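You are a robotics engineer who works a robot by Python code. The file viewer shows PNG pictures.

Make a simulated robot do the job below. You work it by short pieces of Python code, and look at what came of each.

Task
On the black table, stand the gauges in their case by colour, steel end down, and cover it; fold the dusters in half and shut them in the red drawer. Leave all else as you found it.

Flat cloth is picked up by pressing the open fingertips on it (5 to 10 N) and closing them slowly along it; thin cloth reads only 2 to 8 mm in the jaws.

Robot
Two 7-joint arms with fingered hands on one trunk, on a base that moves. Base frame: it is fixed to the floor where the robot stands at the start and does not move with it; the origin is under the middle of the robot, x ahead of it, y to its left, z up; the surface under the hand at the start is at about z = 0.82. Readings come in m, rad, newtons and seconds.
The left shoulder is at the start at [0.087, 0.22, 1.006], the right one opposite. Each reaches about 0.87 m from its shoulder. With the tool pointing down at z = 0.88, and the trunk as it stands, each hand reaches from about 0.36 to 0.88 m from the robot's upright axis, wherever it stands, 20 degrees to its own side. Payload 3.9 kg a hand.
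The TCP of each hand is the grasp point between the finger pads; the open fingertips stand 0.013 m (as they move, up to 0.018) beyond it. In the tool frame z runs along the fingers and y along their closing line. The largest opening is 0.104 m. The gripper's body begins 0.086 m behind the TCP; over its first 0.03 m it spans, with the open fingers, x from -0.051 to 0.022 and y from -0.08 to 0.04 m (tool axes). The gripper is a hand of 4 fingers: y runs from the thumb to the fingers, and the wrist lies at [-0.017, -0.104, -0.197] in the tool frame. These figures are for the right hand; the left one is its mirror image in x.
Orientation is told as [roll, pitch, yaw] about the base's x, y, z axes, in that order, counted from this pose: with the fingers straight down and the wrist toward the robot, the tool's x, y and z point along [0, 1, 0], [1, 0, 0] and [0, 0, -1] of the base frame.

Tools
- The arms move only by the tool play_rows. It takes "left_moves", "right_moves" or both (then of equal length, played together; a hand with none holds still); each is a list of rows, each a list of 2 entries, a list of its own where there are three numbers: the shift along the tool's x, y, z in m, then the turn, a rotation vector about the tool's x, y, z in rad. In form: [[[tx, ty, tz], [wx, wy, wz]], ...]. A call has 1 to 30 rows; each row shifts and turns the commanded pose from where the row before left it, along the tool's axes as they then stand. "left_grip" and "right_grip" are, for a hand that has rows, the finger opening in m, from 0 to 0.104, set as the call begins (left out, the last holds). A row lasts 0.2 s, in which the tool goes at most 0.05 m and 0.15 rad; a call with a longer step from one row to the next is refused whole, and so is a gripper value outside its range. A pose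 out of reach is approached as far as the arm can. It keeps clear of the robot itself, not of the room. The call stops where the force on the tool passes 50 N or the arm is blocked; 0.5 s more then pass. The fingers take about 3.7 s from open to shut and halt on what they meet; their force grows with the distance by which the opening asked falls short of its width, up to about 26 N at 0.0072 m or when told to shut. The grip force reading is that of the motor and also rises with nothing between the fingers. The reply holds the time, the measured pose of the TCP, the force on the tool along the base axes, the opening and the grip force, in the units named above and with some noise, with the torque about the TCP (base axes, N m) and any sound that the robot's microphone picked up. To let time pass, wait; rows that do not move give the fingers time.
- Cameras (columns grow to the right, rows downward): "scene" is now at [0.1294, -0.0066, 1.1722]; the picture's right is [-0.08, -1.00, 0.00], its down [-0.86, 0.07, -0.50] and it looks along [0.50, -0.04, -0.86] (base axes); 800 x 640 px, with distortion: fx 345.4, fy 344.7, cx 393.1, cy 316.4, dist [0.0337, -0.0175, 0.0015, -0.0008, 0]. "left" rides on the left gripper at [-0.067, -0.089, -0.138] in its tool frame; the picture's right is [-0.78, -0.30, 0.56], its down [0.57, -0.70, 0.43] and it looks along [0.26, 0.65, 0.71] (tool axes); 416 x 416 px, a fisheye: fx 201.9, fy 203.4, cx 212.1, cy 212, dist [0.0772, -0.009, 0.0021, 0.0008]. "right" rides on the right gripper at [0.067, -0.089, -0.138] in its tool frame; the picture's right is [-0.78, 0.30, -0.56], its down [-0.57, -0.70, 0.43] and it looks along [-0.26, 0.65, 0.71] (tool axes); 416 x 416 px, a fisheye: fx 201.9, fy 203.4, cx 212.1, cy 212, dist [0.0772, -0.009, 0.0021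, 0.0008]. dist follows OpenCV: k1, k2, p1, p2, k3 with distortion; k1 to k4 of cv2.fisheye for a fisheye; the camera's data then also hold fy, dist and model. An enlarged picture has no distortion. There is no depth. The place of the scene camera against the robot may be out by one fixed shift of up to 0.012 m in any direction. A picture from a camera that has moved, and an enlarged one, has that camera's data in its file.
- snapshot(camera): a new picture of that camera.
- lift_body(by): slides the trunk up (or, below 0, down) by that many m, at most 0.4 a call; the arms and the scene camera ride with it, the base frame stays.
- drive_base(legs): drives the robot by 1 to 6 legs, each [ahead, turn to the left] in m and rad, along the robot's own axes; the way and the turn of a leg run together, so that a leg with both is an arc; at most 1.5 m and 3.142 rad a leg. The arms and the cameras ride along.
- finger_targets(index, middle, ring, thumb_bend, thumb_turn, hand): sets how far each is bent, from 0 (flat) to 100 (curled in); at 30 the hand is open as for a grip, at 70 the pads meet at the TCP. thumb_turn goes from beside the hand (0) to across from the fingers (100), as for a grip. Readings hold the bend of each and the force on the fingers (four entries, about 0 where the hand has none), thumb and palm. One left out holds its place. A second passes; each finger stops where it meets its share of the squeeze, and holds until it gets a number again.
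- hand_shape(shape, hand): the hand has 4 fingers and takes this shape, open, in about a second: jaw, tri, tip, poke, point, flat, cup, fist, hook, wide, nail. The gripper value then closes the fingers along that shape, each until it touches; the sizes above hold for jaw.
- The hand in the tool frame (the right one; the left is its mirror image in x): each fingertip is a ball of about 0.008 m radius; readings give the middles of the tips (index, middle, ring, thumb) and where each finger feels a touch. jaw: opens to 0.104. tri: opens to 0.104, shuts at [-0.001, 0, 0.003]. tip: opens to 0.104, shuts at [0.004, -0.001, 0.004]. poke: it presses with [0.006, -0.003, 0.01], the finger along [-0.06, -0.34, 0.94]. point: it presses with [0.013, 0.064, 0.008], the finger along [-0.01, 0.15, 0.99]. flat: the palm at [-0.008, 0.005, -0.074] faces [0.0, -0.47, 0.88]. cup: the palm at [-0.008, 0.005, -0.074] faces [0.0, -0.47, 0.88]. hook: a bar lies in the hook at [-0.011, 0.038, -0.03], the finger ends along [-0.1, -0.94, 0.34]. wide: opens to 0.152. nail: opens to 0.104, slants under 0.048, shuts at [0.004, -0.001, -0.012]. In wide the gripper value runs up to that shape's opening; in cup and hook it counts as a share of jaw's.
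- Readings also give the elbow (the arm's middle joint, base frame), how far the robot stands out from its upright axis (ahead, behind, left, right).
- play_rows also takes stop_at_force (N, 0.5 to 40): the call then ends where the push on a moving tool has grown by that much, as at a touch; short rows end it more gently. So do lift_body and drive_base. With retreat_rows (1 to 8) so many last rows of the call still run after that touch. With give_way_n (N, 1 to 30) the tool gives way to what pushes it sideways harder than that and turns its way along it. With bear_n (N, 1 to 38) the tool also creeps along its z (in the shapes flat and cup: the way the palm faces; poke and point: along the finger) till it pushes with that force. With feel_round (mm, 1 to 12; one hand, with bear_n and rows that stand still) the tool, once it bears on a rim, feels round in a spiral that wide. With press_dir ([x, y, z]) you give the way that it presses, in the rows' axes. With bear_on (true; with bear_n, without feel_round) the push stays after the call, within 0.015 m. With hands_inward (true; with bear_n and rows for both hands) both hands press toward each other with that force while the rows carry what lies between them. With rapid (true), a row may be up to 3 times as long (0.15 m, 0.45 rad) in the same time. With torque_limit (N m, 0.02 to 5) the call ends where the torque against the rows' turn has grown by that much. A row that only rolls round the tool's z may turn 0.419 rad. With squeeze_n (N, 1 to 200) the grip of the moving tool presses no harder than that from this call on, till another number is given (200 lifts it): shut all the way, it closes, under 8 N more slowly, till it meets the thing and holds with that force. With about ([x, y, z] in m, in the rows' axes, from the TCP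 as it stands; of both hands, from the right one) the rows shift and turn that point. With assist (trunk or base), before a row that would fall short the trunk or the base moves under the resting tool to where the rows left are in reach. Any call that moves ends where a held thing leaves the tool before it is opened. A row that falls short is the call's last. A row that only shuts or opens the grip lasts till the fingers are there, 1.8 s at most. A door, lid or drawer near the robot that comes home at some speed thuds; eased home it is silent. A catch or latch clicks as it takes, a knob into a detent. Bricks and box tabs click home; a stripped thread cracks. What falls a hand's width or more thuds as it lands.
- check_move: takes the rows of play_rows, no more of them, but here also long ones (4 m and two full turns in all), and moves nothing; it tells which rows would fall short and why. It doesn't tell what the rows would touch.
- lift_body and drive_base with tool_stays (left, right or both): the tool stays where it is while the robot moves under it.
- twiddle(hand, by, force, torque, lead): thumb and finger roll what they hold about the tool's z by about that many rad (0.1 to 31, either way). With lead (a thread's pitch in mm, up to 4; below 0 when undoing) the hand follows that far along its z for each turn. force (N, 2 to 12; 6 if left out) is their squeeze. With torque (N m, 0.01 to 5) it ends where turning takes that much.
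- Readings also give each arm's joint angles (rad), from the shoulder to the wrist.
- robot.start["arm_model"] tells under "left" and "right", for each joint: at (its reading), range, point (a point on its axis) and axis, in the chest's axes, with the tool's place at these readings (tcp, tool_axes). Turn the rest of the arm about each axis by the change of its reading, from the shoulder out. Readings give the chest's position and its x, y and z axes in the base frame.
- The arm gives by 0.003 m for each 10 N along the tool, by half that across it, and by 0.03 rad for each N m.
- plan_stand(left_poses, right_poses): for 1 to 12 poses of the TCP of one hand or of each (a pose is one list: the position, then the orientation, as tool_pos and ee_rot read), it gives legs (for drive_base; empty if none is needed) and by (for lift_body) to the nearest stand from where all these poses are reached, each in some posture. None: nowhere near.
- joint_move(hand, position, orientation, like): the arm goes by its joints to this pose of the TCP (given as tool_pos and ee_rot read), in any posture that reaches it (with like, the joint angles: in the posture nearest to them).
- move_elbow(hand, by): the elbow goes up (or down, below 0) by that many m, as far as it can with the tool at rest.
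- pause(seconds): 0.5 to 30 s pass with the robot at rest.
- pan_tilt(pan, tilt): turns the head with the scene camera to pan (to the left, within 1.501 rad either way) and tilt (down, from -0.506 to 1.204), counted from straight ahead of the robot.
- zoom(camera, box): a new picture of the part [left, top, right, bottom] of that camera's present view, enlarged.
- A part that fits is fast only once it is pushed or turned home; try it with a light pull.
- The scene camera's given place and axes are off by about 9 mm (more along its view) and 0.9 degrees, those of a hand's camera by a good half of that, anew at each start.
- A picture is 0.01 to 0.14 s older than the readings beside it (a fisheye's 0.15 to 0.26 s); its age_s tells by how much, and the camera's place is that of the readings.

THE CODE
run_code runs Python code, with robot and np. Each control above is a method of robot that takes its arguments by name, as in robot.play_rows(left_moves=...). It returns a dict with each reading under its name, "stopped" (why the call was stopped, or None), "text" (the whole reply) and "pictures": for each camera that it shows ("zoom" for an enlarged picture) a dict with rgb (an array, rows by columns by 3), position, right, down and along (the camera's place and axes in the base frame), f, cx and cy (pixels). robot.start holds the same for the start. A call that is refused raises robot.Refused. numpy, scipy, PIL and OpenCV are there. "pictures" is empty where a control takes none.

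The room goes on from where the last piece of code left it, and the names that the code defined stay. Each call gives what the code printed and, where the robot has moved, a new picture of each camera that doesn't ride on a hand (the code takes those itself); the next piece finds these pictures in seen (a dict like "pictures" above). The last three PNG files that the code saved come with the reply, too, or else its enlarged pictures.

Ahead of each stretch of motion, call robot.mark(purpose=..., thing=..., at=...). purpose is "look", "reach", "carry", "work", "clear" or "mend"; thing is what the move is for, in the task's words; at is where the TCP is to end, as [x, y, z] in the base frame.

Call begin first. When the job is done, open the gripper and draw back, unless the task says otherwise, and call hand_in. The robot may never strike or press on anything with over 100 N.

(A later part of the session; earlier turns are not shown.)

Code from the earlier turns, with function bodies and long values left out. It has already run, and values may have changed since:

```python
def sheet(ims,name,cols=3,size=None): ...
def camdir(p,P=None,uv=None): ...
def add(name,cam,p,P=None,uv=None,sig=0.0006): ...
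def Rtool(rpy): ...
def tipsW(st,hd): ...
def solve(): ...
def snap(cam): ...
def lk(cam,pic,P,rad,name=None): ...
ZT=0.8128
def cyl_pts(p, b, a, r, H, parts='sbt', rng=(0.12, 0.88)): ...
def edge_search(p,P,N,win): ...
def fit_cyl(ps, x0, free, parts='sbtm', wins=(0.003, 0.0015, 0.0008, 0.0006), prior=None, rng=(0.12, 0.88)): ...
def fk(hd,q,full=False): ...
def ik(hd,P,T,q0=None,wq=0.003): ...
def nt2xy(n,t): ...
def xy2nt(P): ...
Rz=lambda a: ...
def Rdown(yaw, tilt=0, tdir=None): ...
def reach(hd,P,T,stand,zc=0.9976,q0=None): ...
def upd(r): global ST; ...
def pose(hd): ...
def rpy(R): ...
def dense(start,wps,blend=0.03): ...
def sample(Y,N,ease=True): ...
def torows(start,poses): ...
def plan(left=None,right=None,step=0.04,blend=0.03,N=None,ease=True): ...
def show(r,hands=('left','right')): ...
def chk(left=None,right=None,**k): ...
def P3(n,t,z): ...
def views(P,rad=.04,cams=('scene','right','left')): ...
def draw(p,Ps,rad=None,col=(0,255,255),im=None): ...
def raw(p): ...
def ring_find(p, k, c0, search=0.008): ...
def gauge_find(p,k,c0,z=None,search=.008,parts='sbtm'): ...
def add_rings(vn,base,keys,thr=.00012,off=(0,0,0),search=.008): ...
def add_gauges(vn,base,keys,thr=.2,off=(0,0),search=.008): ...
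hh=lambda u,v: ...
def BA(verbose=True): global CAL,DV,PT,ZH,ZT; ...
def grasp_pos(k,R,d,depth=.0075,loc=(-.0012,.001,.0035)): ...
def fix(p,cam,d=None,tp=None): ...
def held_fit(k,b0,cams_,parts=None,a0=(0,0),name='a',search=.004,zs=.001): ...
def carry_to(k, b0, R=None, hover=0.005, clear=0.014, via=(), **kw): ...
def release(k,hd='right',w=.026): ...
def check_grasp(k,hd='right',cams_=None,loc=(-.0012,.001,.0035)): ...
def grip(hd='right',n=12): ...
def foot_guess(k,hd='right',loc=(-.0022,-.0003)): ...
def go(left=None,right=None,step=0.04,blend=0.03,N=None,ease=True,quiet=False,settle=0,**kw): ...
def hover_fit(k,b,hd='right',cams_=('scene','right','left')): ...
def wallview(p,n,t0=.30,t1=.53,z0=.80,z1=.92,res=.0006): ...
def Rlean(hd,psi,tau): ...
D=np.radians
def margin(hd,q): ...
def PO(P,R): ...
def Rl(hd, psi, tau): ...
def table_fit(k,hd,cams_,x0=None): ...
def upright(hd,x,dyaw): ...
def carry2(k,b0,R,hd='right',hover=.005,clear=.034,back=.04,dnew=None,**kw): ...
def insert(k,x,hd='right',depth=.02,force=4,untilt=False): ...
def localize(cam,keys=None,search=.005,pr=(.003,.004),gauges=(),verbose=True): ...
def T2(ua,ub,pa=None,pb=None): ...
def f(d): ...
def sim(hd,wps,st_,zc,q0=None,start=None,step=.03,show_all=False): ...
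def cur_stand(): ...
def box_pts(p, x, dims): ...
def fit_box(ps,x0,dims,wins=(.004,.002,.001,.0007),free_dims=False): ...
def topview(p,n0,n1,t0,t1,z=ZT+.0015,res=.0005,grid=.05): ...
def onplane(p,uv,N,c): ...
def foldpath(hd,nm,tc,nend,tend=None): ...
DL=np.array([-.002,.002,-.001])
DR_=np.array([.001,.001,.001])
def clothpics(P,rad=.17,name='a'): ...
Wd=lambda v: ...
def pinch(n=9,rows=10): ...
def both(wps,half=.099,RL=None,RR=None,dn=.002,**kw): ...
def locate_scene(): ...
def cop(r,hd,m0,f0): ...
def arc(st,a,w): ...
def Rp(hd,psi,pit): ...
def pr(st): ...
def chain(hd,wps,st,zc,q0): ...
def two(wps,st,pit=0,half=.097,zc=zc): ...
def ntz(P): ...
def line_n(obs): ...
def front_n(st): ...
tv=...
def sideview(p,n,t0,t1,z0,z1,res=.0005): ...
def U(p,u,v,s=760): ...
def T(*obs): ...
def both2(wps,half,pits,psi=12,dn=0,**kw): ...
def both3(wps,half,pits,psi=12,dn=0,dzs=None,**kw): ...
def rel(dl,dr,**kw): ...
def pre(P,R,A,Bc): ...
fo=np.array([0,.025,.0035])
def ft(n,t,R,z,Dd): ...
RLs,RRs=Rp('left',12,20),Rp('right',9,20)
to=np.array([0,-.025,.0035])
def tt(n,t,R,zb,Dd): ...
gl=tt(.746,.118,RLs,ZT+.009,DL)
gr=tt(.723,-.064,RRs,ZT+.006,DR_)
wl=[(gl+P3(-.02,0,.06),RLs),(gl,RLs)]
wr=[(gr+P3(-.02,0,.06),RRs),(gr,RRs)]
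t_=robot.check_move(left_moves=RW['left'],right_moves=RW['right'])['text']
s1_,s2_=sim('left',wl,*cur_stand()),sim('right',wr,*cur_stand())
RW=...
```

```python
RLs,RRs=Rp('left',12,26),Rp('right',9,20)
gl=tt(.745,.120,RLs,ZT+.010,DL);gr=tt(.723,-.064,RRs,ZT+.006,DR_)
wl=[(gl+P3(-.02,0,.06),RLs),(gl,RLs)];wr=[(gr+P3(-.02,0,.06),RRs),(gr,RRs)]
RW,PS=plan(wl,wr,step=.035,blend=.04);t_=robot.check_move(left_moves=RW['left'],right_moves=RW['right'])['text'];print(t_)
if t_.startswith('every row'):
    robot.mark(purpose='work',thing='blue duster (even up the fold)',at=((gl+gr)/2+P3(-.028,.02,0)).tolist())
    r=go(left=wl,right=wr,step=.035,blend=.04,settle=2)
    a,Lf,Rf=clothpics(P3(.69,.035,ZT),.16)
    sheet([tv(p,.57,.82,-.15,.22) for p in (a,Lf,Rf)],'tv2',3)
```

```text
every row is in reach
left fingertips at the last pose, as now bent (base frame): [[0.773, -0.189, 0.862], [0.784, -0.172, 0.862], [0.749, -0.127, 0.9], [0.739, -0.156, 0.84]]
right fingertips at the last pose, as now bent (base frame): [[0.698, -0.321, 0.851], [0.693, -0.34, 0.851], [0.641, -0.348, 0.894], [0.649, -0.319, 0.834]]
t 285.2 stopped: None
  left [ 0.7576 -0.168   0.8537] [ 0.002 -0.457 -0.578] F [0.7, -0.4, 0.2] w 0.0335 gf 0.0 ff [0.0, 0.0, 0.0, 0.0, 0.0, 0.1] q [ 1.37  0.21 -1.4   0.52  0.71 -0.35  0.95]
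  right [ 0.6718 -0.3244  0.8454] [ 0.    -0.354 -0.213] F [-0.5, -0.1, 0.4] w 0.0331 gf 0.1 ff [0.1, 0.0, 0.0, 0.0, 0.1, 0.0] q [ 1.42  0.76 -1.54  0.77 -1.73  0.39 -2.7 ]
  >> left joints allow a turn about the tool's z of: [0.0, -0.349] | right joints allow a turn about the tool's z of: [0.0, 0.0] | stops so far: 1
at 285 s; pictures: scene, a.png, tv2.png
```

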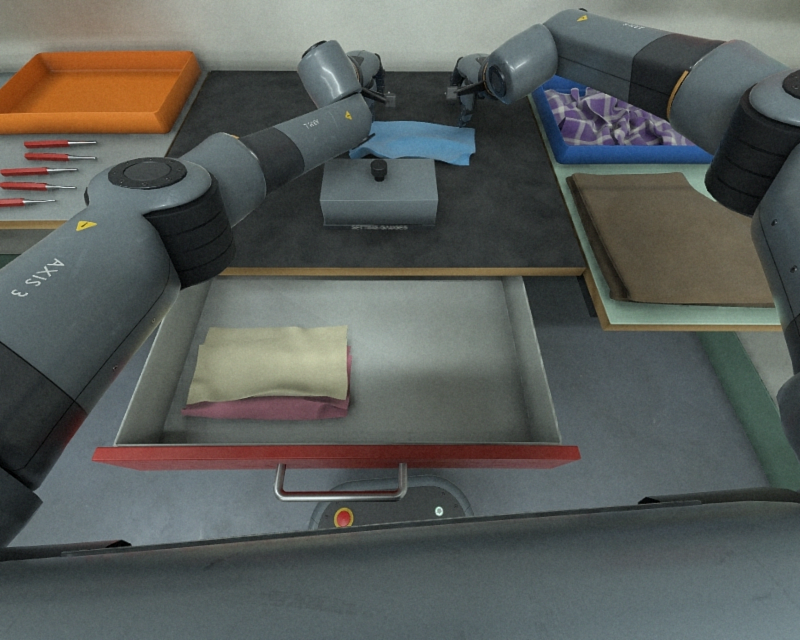

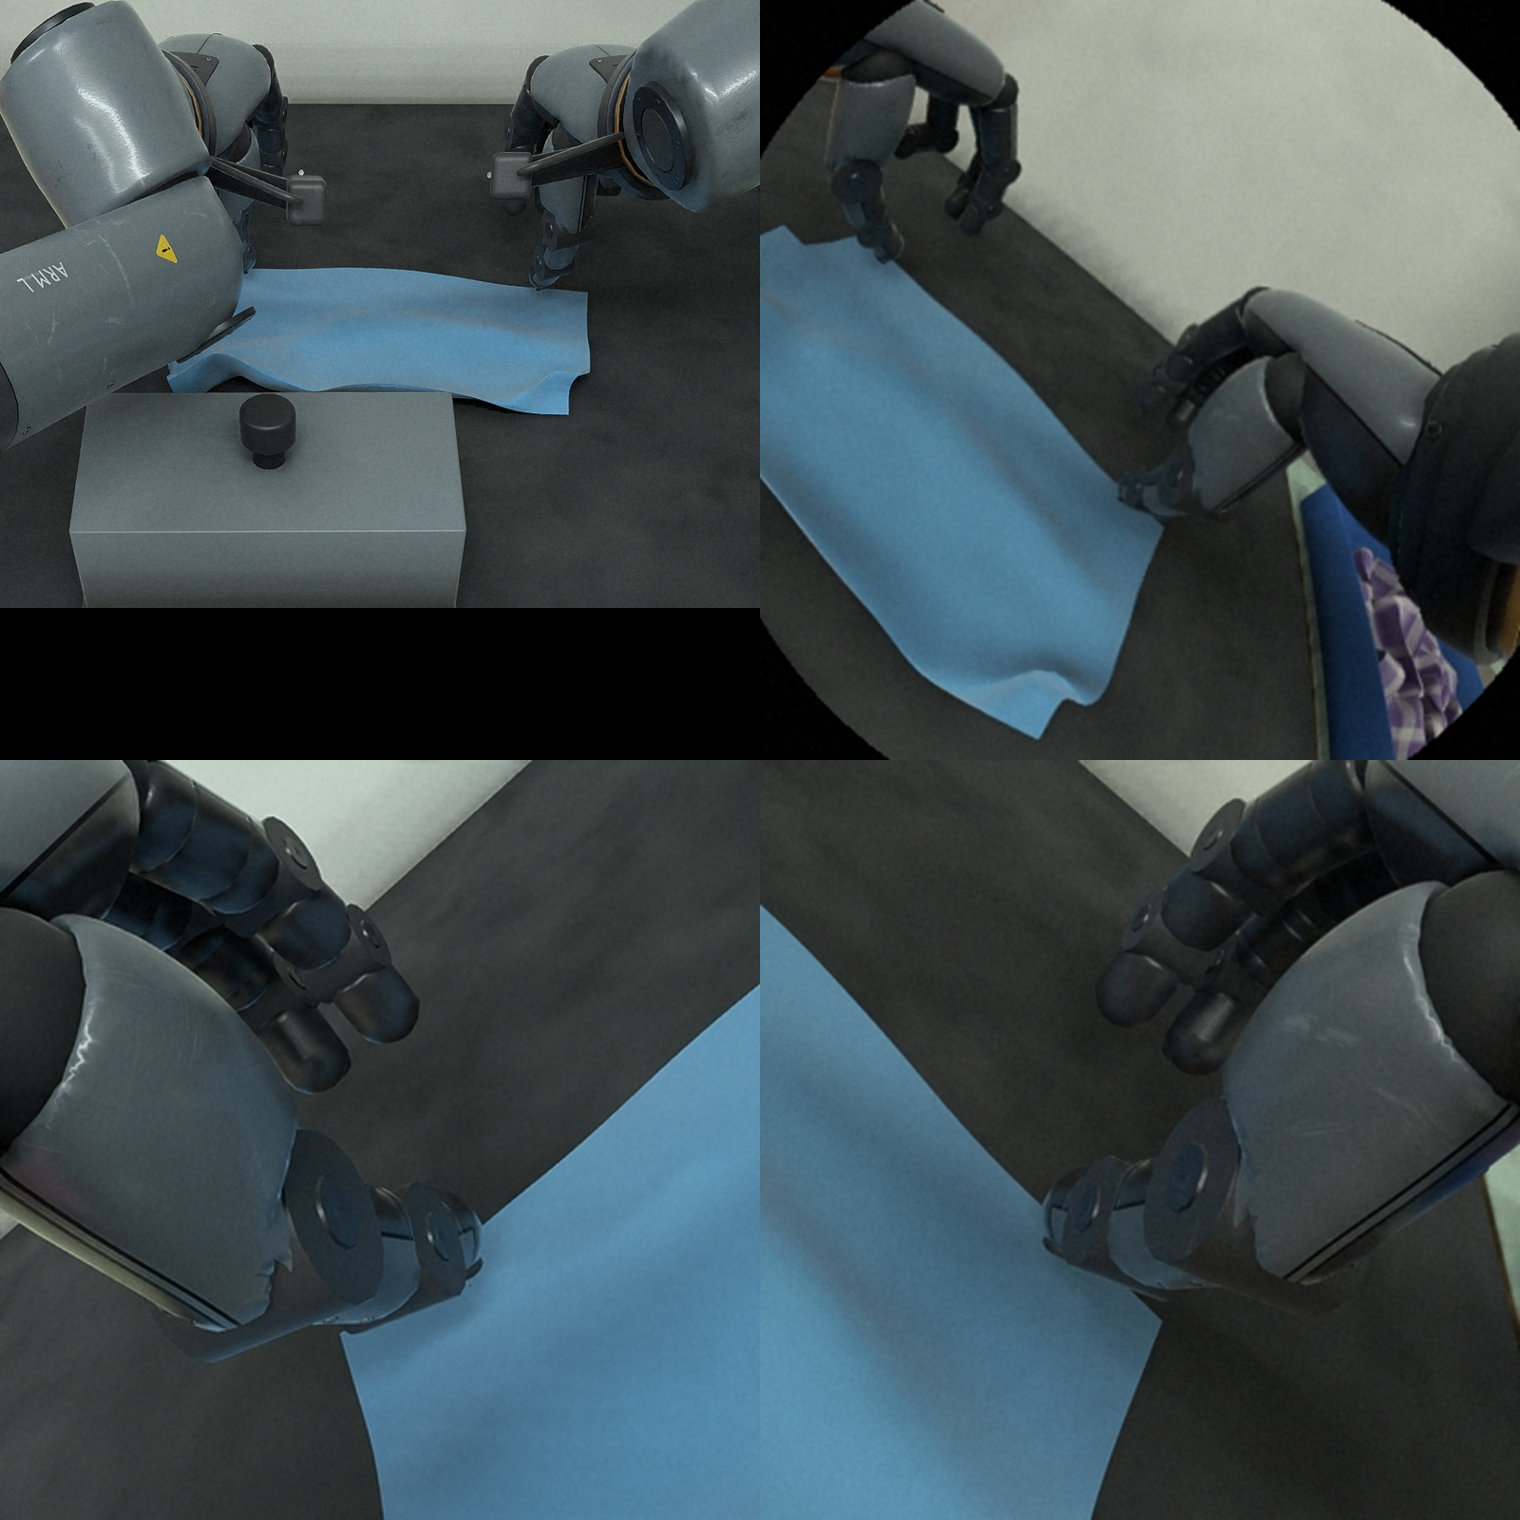

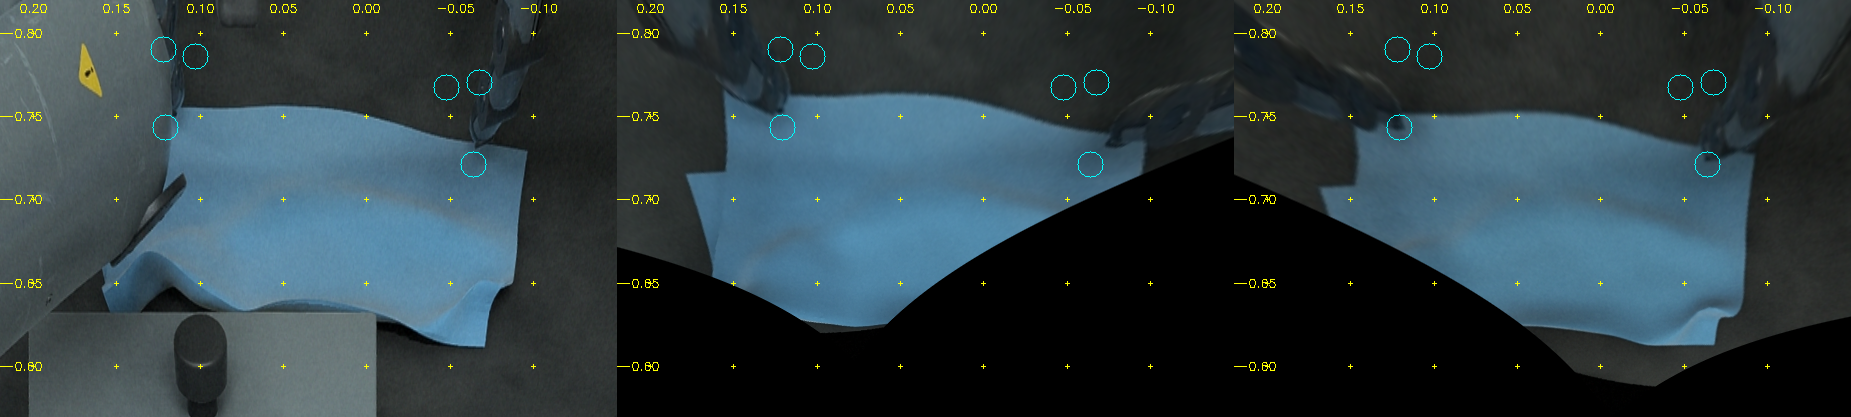

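```python
pd=[0,-float(np.sin(D(23))),float(np.cos(D(23)))];print(pose('left')[1]@pd,pose('right')[1]@pd)
r=rel([(0,0,-.004),(0,0,-.002)]+[(0,0,0)]*3,[(0,0,-.003),(0,0,-.001)]+[(0,0,0)]*3,bear_n=3,press_dir=pd);show(r)
ds=[(-.004,.003,0)]*4+[(0,0,0)]
r=rel(ds,ds,bear_n=3,press_dir=pd);show(r)
a,Lf,Rf=clothpics(P3(.69,.035,ZT),.16)
sheet([tv(p,.57,.82,-.15,.22) for p in (a,Lf,Rf)],'tv2',3)
```

```text
[ 0.0475 -0.0288 -0.9985] [-0.0463  0.01   -0.9989]
t 286.4 stopped: None
  left [ 0.757  -0.1689  0.8457] [ 0.003 -0.457 -0.578] F [0.0, -0.7, 2.5] w 0.0335 gf 0.1 ff [0.0, 0.1, 0.0, 0.0, 0.1, 0.0] q [ 1.37  0.17 -1.41  0.45  0.74 -0.33  0.93]
  right [ 0.6708 -0.3247  0.8378] [ 0.002 -0.354 -0.214] F [-0.9, 0.2, 2.3] w 0.0331 gf 0.1 ff [0.0, 0.1, 0.1, 0.0, 0.1, 0.1] q [ 1.41  0.75 -1.54  0.76 -1.74  0.38 -2.69]
  >> left joints allow a turn about the tool's z of: [0.0, -0.349] | right joints allow a turn about the tool's z of: [0.0, 0.0] | stops so far: 1
t 287.9 stopped: None
  left [ 0.7465 -0.1519  0.8443] [ 0.004 -0.459 -0.578] F [2.2, -2.2, 4.2] w 0.0342 gf 0.1 ff [0.0, 0.0, 0.0, 0.1, 0.0, 0.0] q [ 1.29  0.34 -1.34  0.74  0.5  -0.42  1.09]
  right [ 0.66   -0.3078  0.838 ] [ 0.002 -0.354 -0.213] F [1.2, -1.7, 4.3] w 0.0338 gf 0.1 ff [0.0, 0.0, 0.0, 0.0, 0.0, 0.1] q [ 1.45  0.79 -1.59  0.89 -1.88  0.4  -2.48]
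  >> left joints allow a turn about the tool's z of: [0.175, -0.698] | right joints allow a turn about the tool's z of: [1.222, 0.0] | stops so far: 1
at 288 s; pictures: scene, a.png, tv2.png
```

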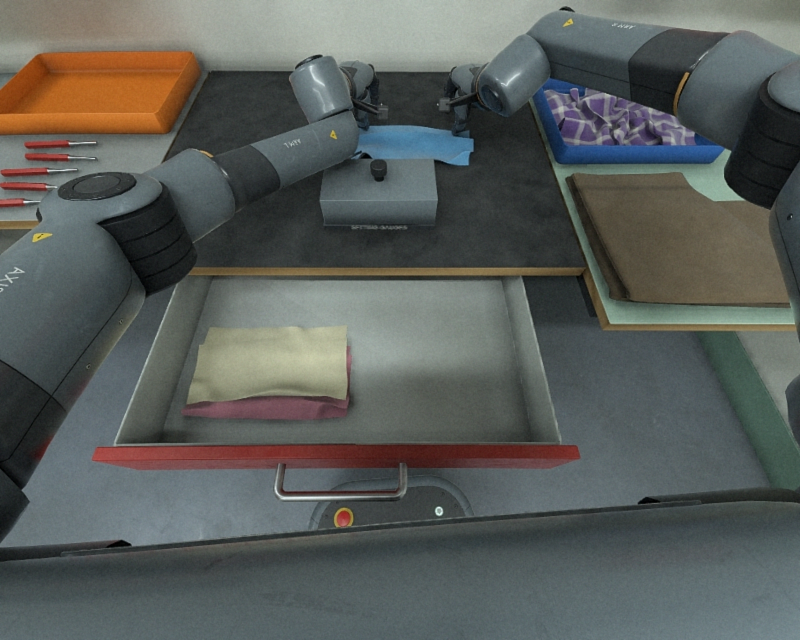

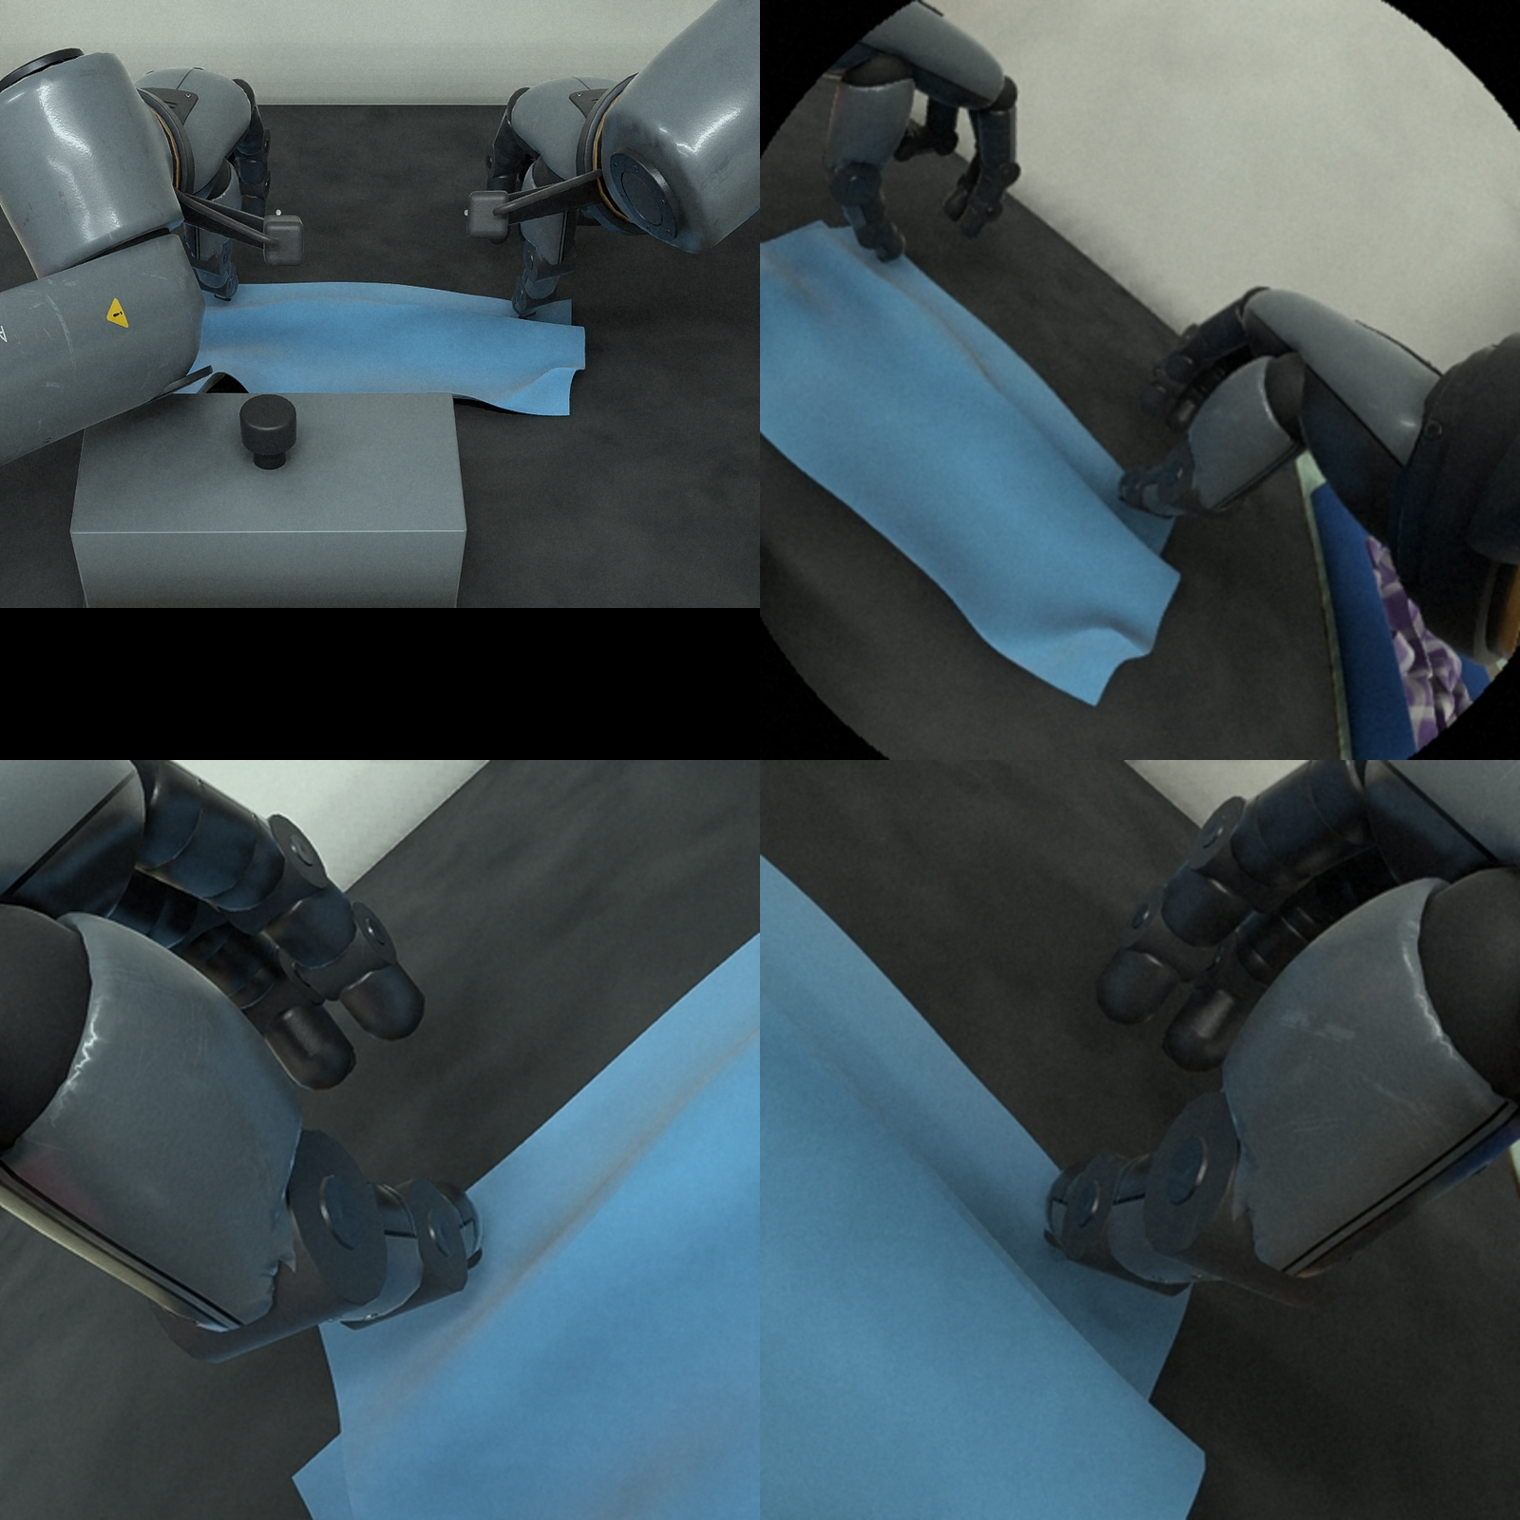

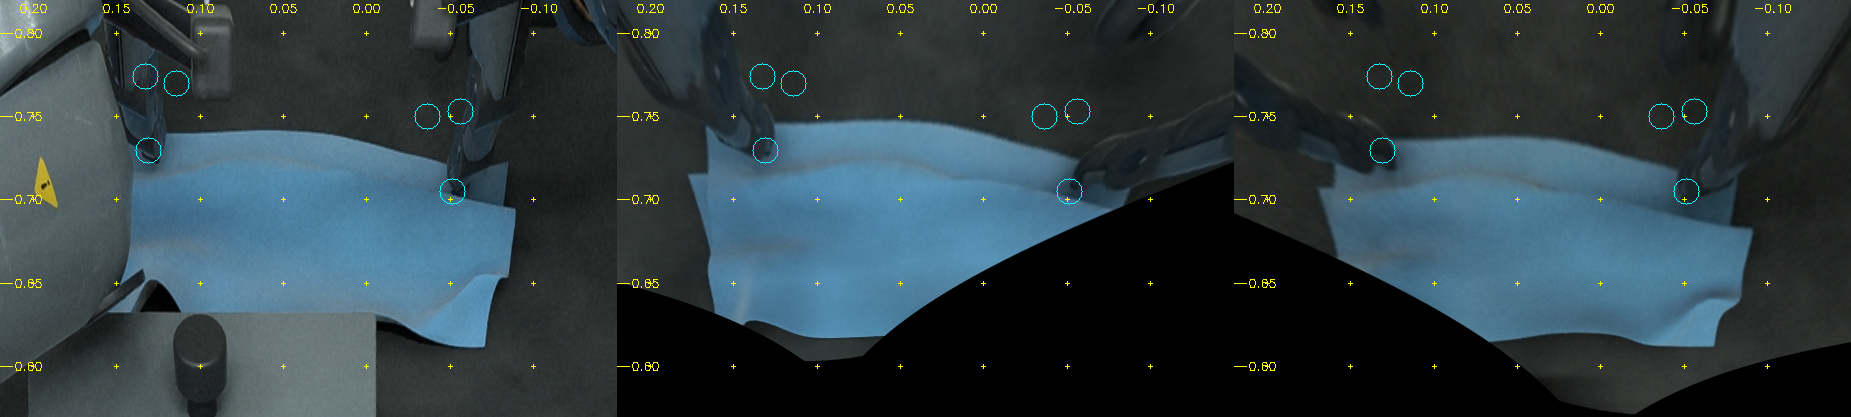

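```python
r=rel([(-.004,.002,0)]*4+[(0,0,0)],[(-.004,.002,0)]*4+[(0,0,0)],bear_n=2.5,press_dir=pd);show(r)
a,Lf,Rf=clothpics(P3(.68,.035,ZT),.16)
sheet([tv(p,.57,.82,-.15,.22) for p in (a,Lf,Rf)],'tv2',3)
```

```text
t 289.4 stopped: None
  left [ 0.7351 -0.139   0.8448] [ 0.002 -0.457 -0.576] F [2.4, -2.4, 3.8] w 0.0356 gf 0.1 ff [0.0, 0.0, 0.0, 0.0, 0.1, 0.0] q [ 1.24  0.44 -1.3   0.92  0.42 -0.48  1.14]
  right [ 0.6479 -0.2939  0.8389] [ 0.002 -0.353 -0.213] F [0.6, -0.2, 2.7] w 0.0346 gf 0.0 ff [0.1, 0.0, 0.1, 0.0, 0.0, 0.0] q [ 1.48  0.83 -1.61  1.01 -2.    0.44 -2.32]
  >> left joints allow a turn about the tool's z of: [0.349, -1.047] | right joints allow a turn about the tool's z of: [1.396, 0.0] | stops so far: 1
at 289 s; pictures: scene, a.png, tv2.png
```

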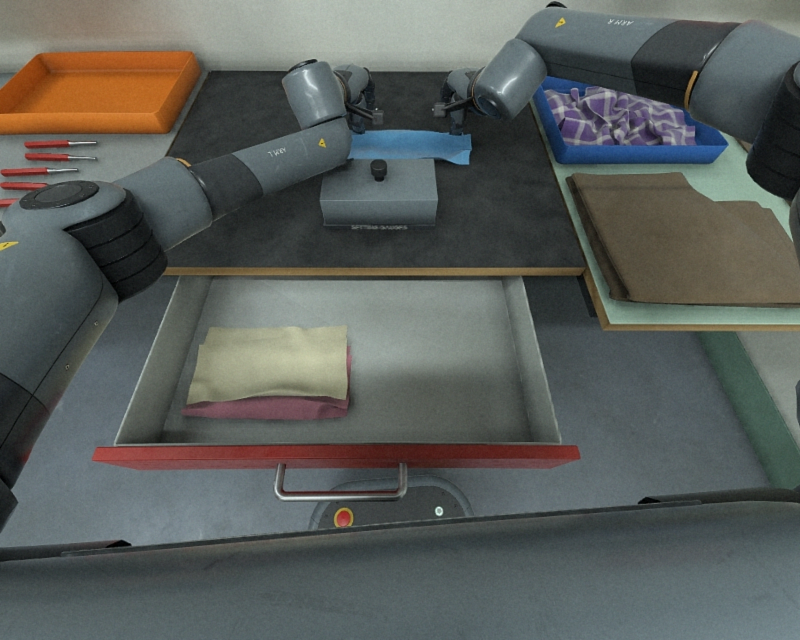

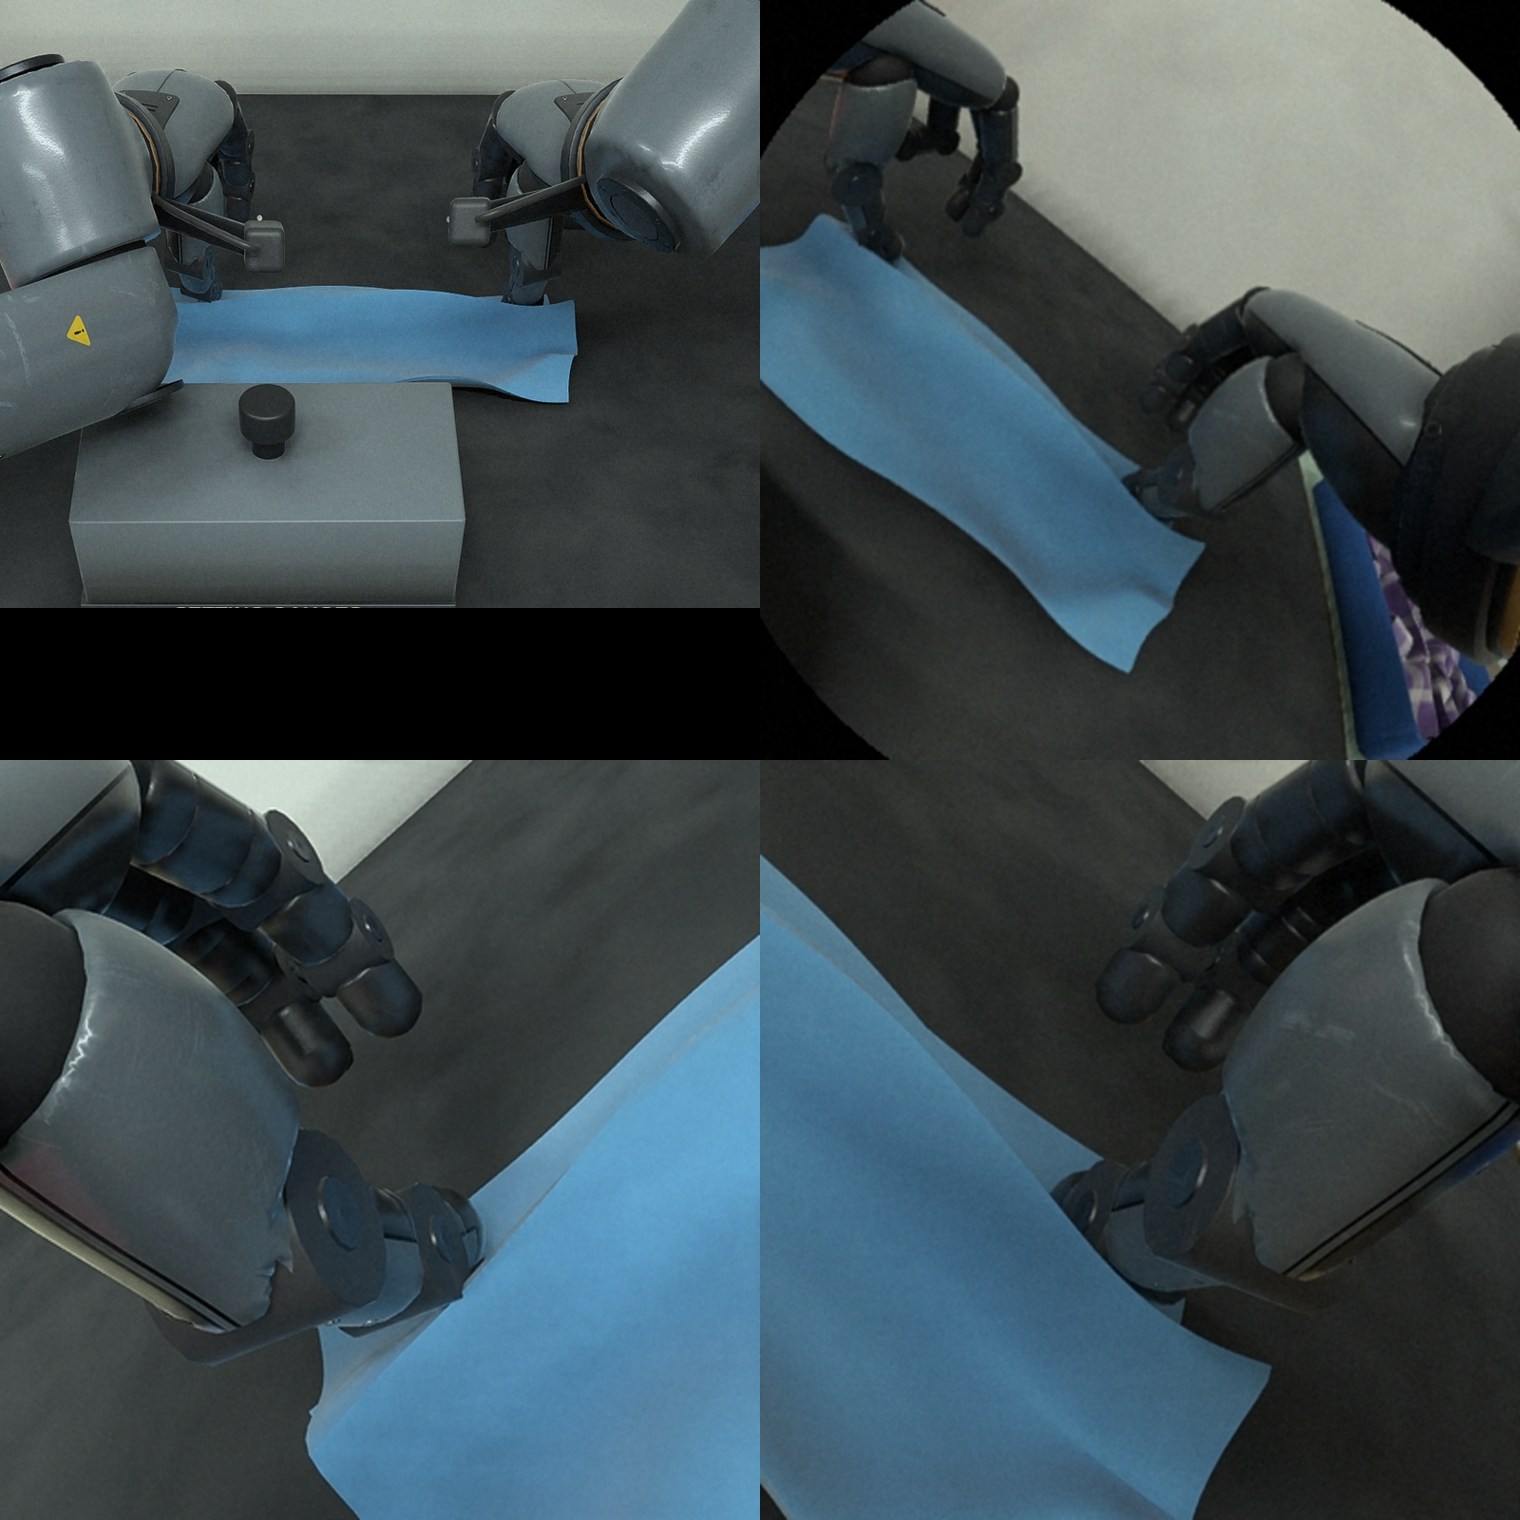

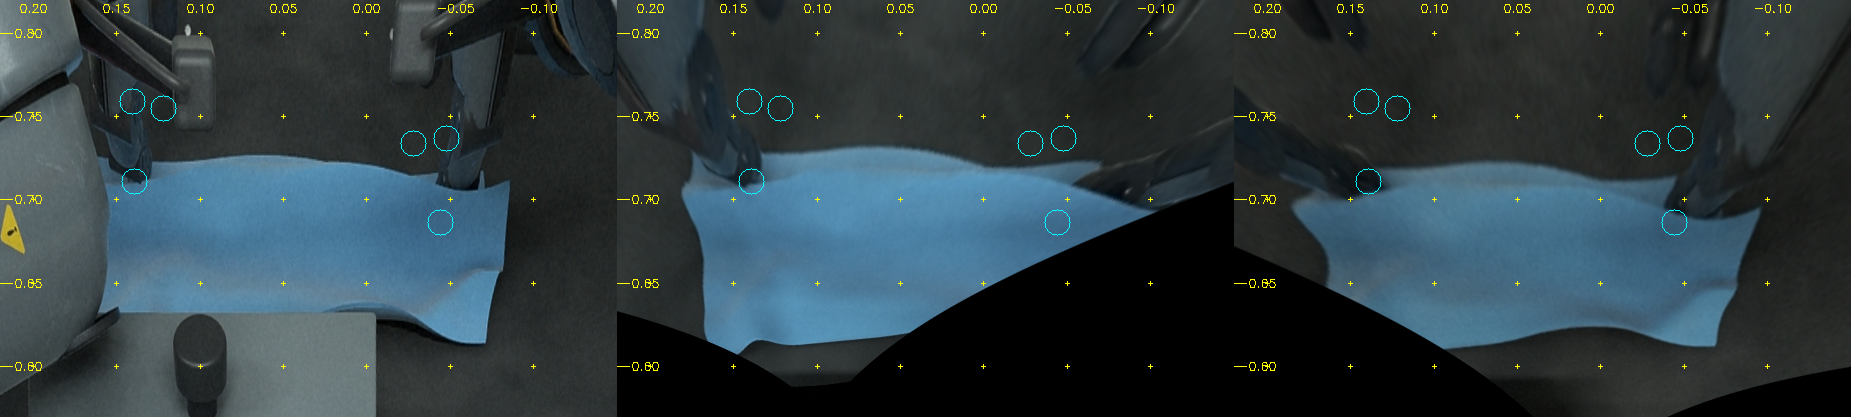

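```python
robot.mark(purpose='reach',thing='blue duster (folded)',at=P3(.63,.05,.835).tolist())
pl,pr_=pose('left'),pose('right')
wl=[(pl[0]+[0,0,.045],Rp('left',12,23)),(P3(.65,.14,.915)-DL,Rp('left',12,4))]
wr=[(pr_[0]+[0,0,.05],Rp('right',9,18)),(P3(.65,-.045,.915)-DR_,Rp('right',12,4))]
RW,PS=plan(wl,wr,step=.035,blend=.04);t_=robot.check_move(left_moves=RW['left'],right_moves=RW['right'])['text'];print(t_)
if t_.startswith('every row'):
    r=go(left=wl,right=wr,step=.035,blend=.04,settle=2,left_grip=.045,right_grip=.045)
    Sf=snap('scene');Lf=snap('left');Rf=snap('right')
    ps=[lk(c,p,P3(.67,.05,ZT),.15) for c,p in(('scene',Sf),('left',Lf),('right',Rf))]
    sheet([tv(p,.55,.80,-.13,.24) for p in (ps[0],Lf,Rf)],'tv2',3);sheet(ps,'a',3,620)
```

```text
every row is in reach
left fingertips at the last pose, as now bent (base frame): [[0.675, -0.125, 0.912], [0.686, -0.108, 0.912], [0.666, -0.073, 0.968], [0.637, -0.09, 0.91]]
right fingertips at the last pose, as now bent (base frame): [[0.616, -0.271, 0.911], [0.613, -0.291, 0.911], [0.575, -0.304, 0.967], [0.564, -0.272, 0.908]]
t 291.7 stopped: None
  left [ 0.6585 -0.1037  0.9146] [ 0.003 -0.07  -0.576] F [0.6, -0.6, 0.0] w 0.0454 gf 0.1 ff [0.0, 0.0, 0.0, 0.0, 0.0, 0.1] q [ 1.45  0.65 -1.28  1.29  1.07 -0.99  0.82]
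  right [ 0.5903 -0.2766  0.9133] [ 0.    -0.072 -0.155] F [-0.9, -0.2, 0.1] w 0.0457 gf 0.0 ff [0.1, 0.0, 0.0, 0.0, 0.1, 0.0] q [ 1.57  0.97 -1.52  1.12 -1.58  0.8  -2.74]
  >> left joints allow a turn about the tool's z of: [0.873, -1.047] | right joints allow a turn about the tool's z of: [1.571, 0.0] | stops so far: 1
at 292 s; pictures: scene, tv2.png, a.png
```

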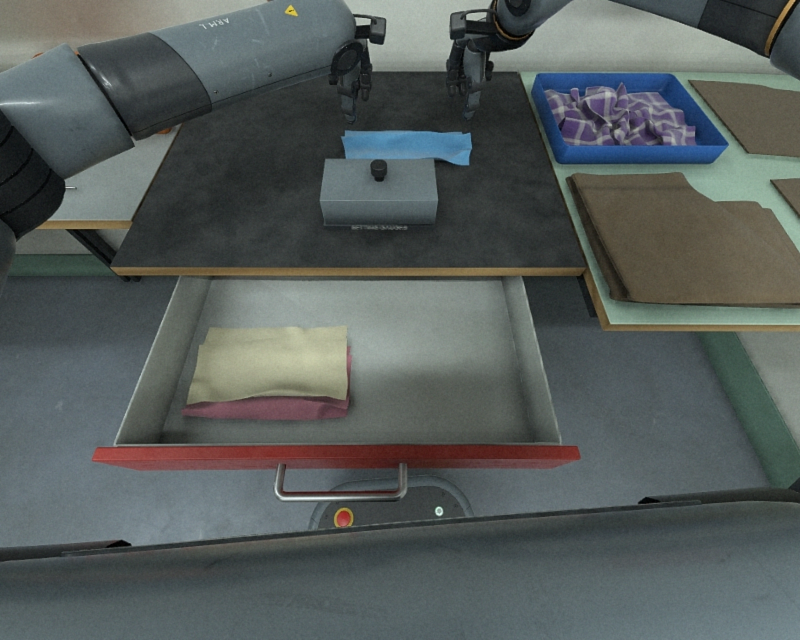

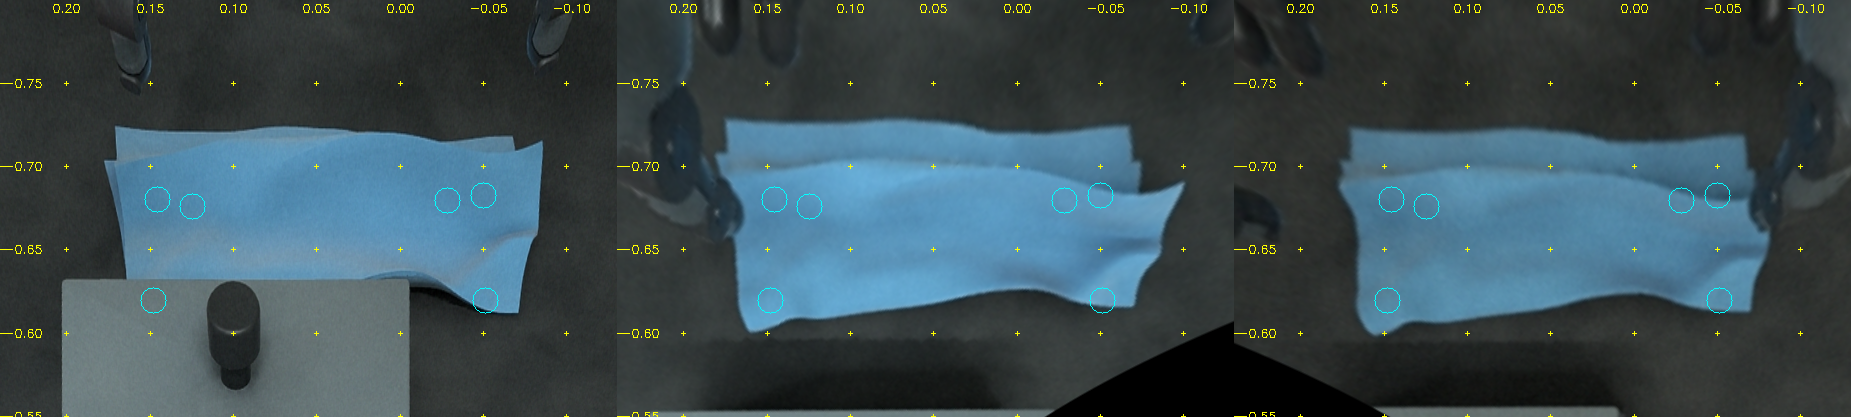

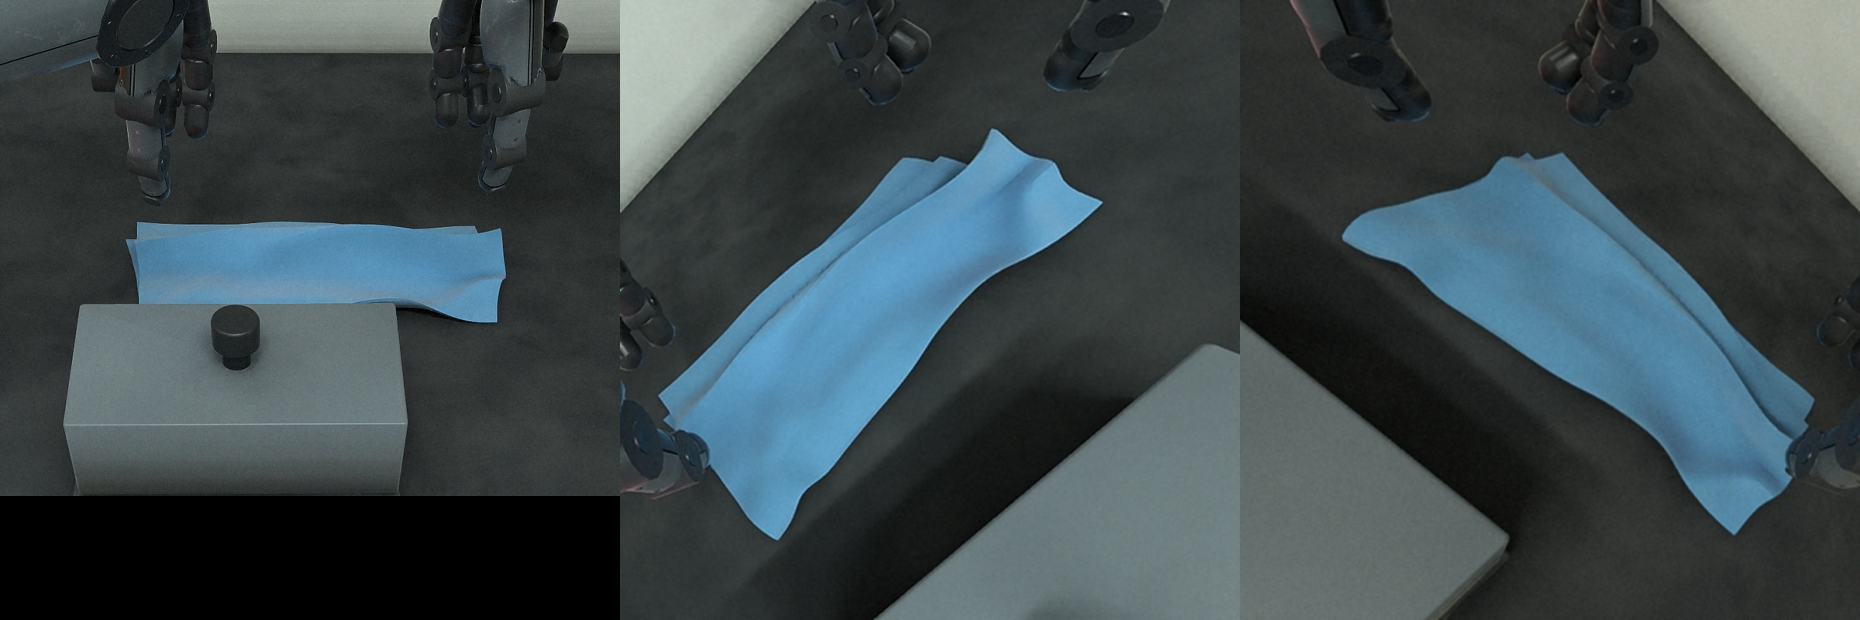

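```python
zz=[lk('left',Lf,P3(.70,-.06,ZT+.005),.035),lk('right',Rf,P3(.705,-.05,ZT+.005),.035),lk('scene',Sf,P3(.69,-.06,ZT+.01),.04),
    lk('left',Lf,P3(.705,.16,ZT+.005),.035),lk('right',Rf,P3(.70,.16,ZT+.005),.035),lk('right',Rf,P3(.71,.03,ZT+.005),.05)]
def enh(p):
    x=p['rgb'].astype(np.float32);lo,hi=np.percentile(x,1),np.percentile(x,99.5);return np.clip((x-lo)/(hi-lo)*255,0,255).astype(np.uint8)
sheet([enh(p) for p in zz],'z',3,620)
```

```text
at 292 s; pictures: z.png
```

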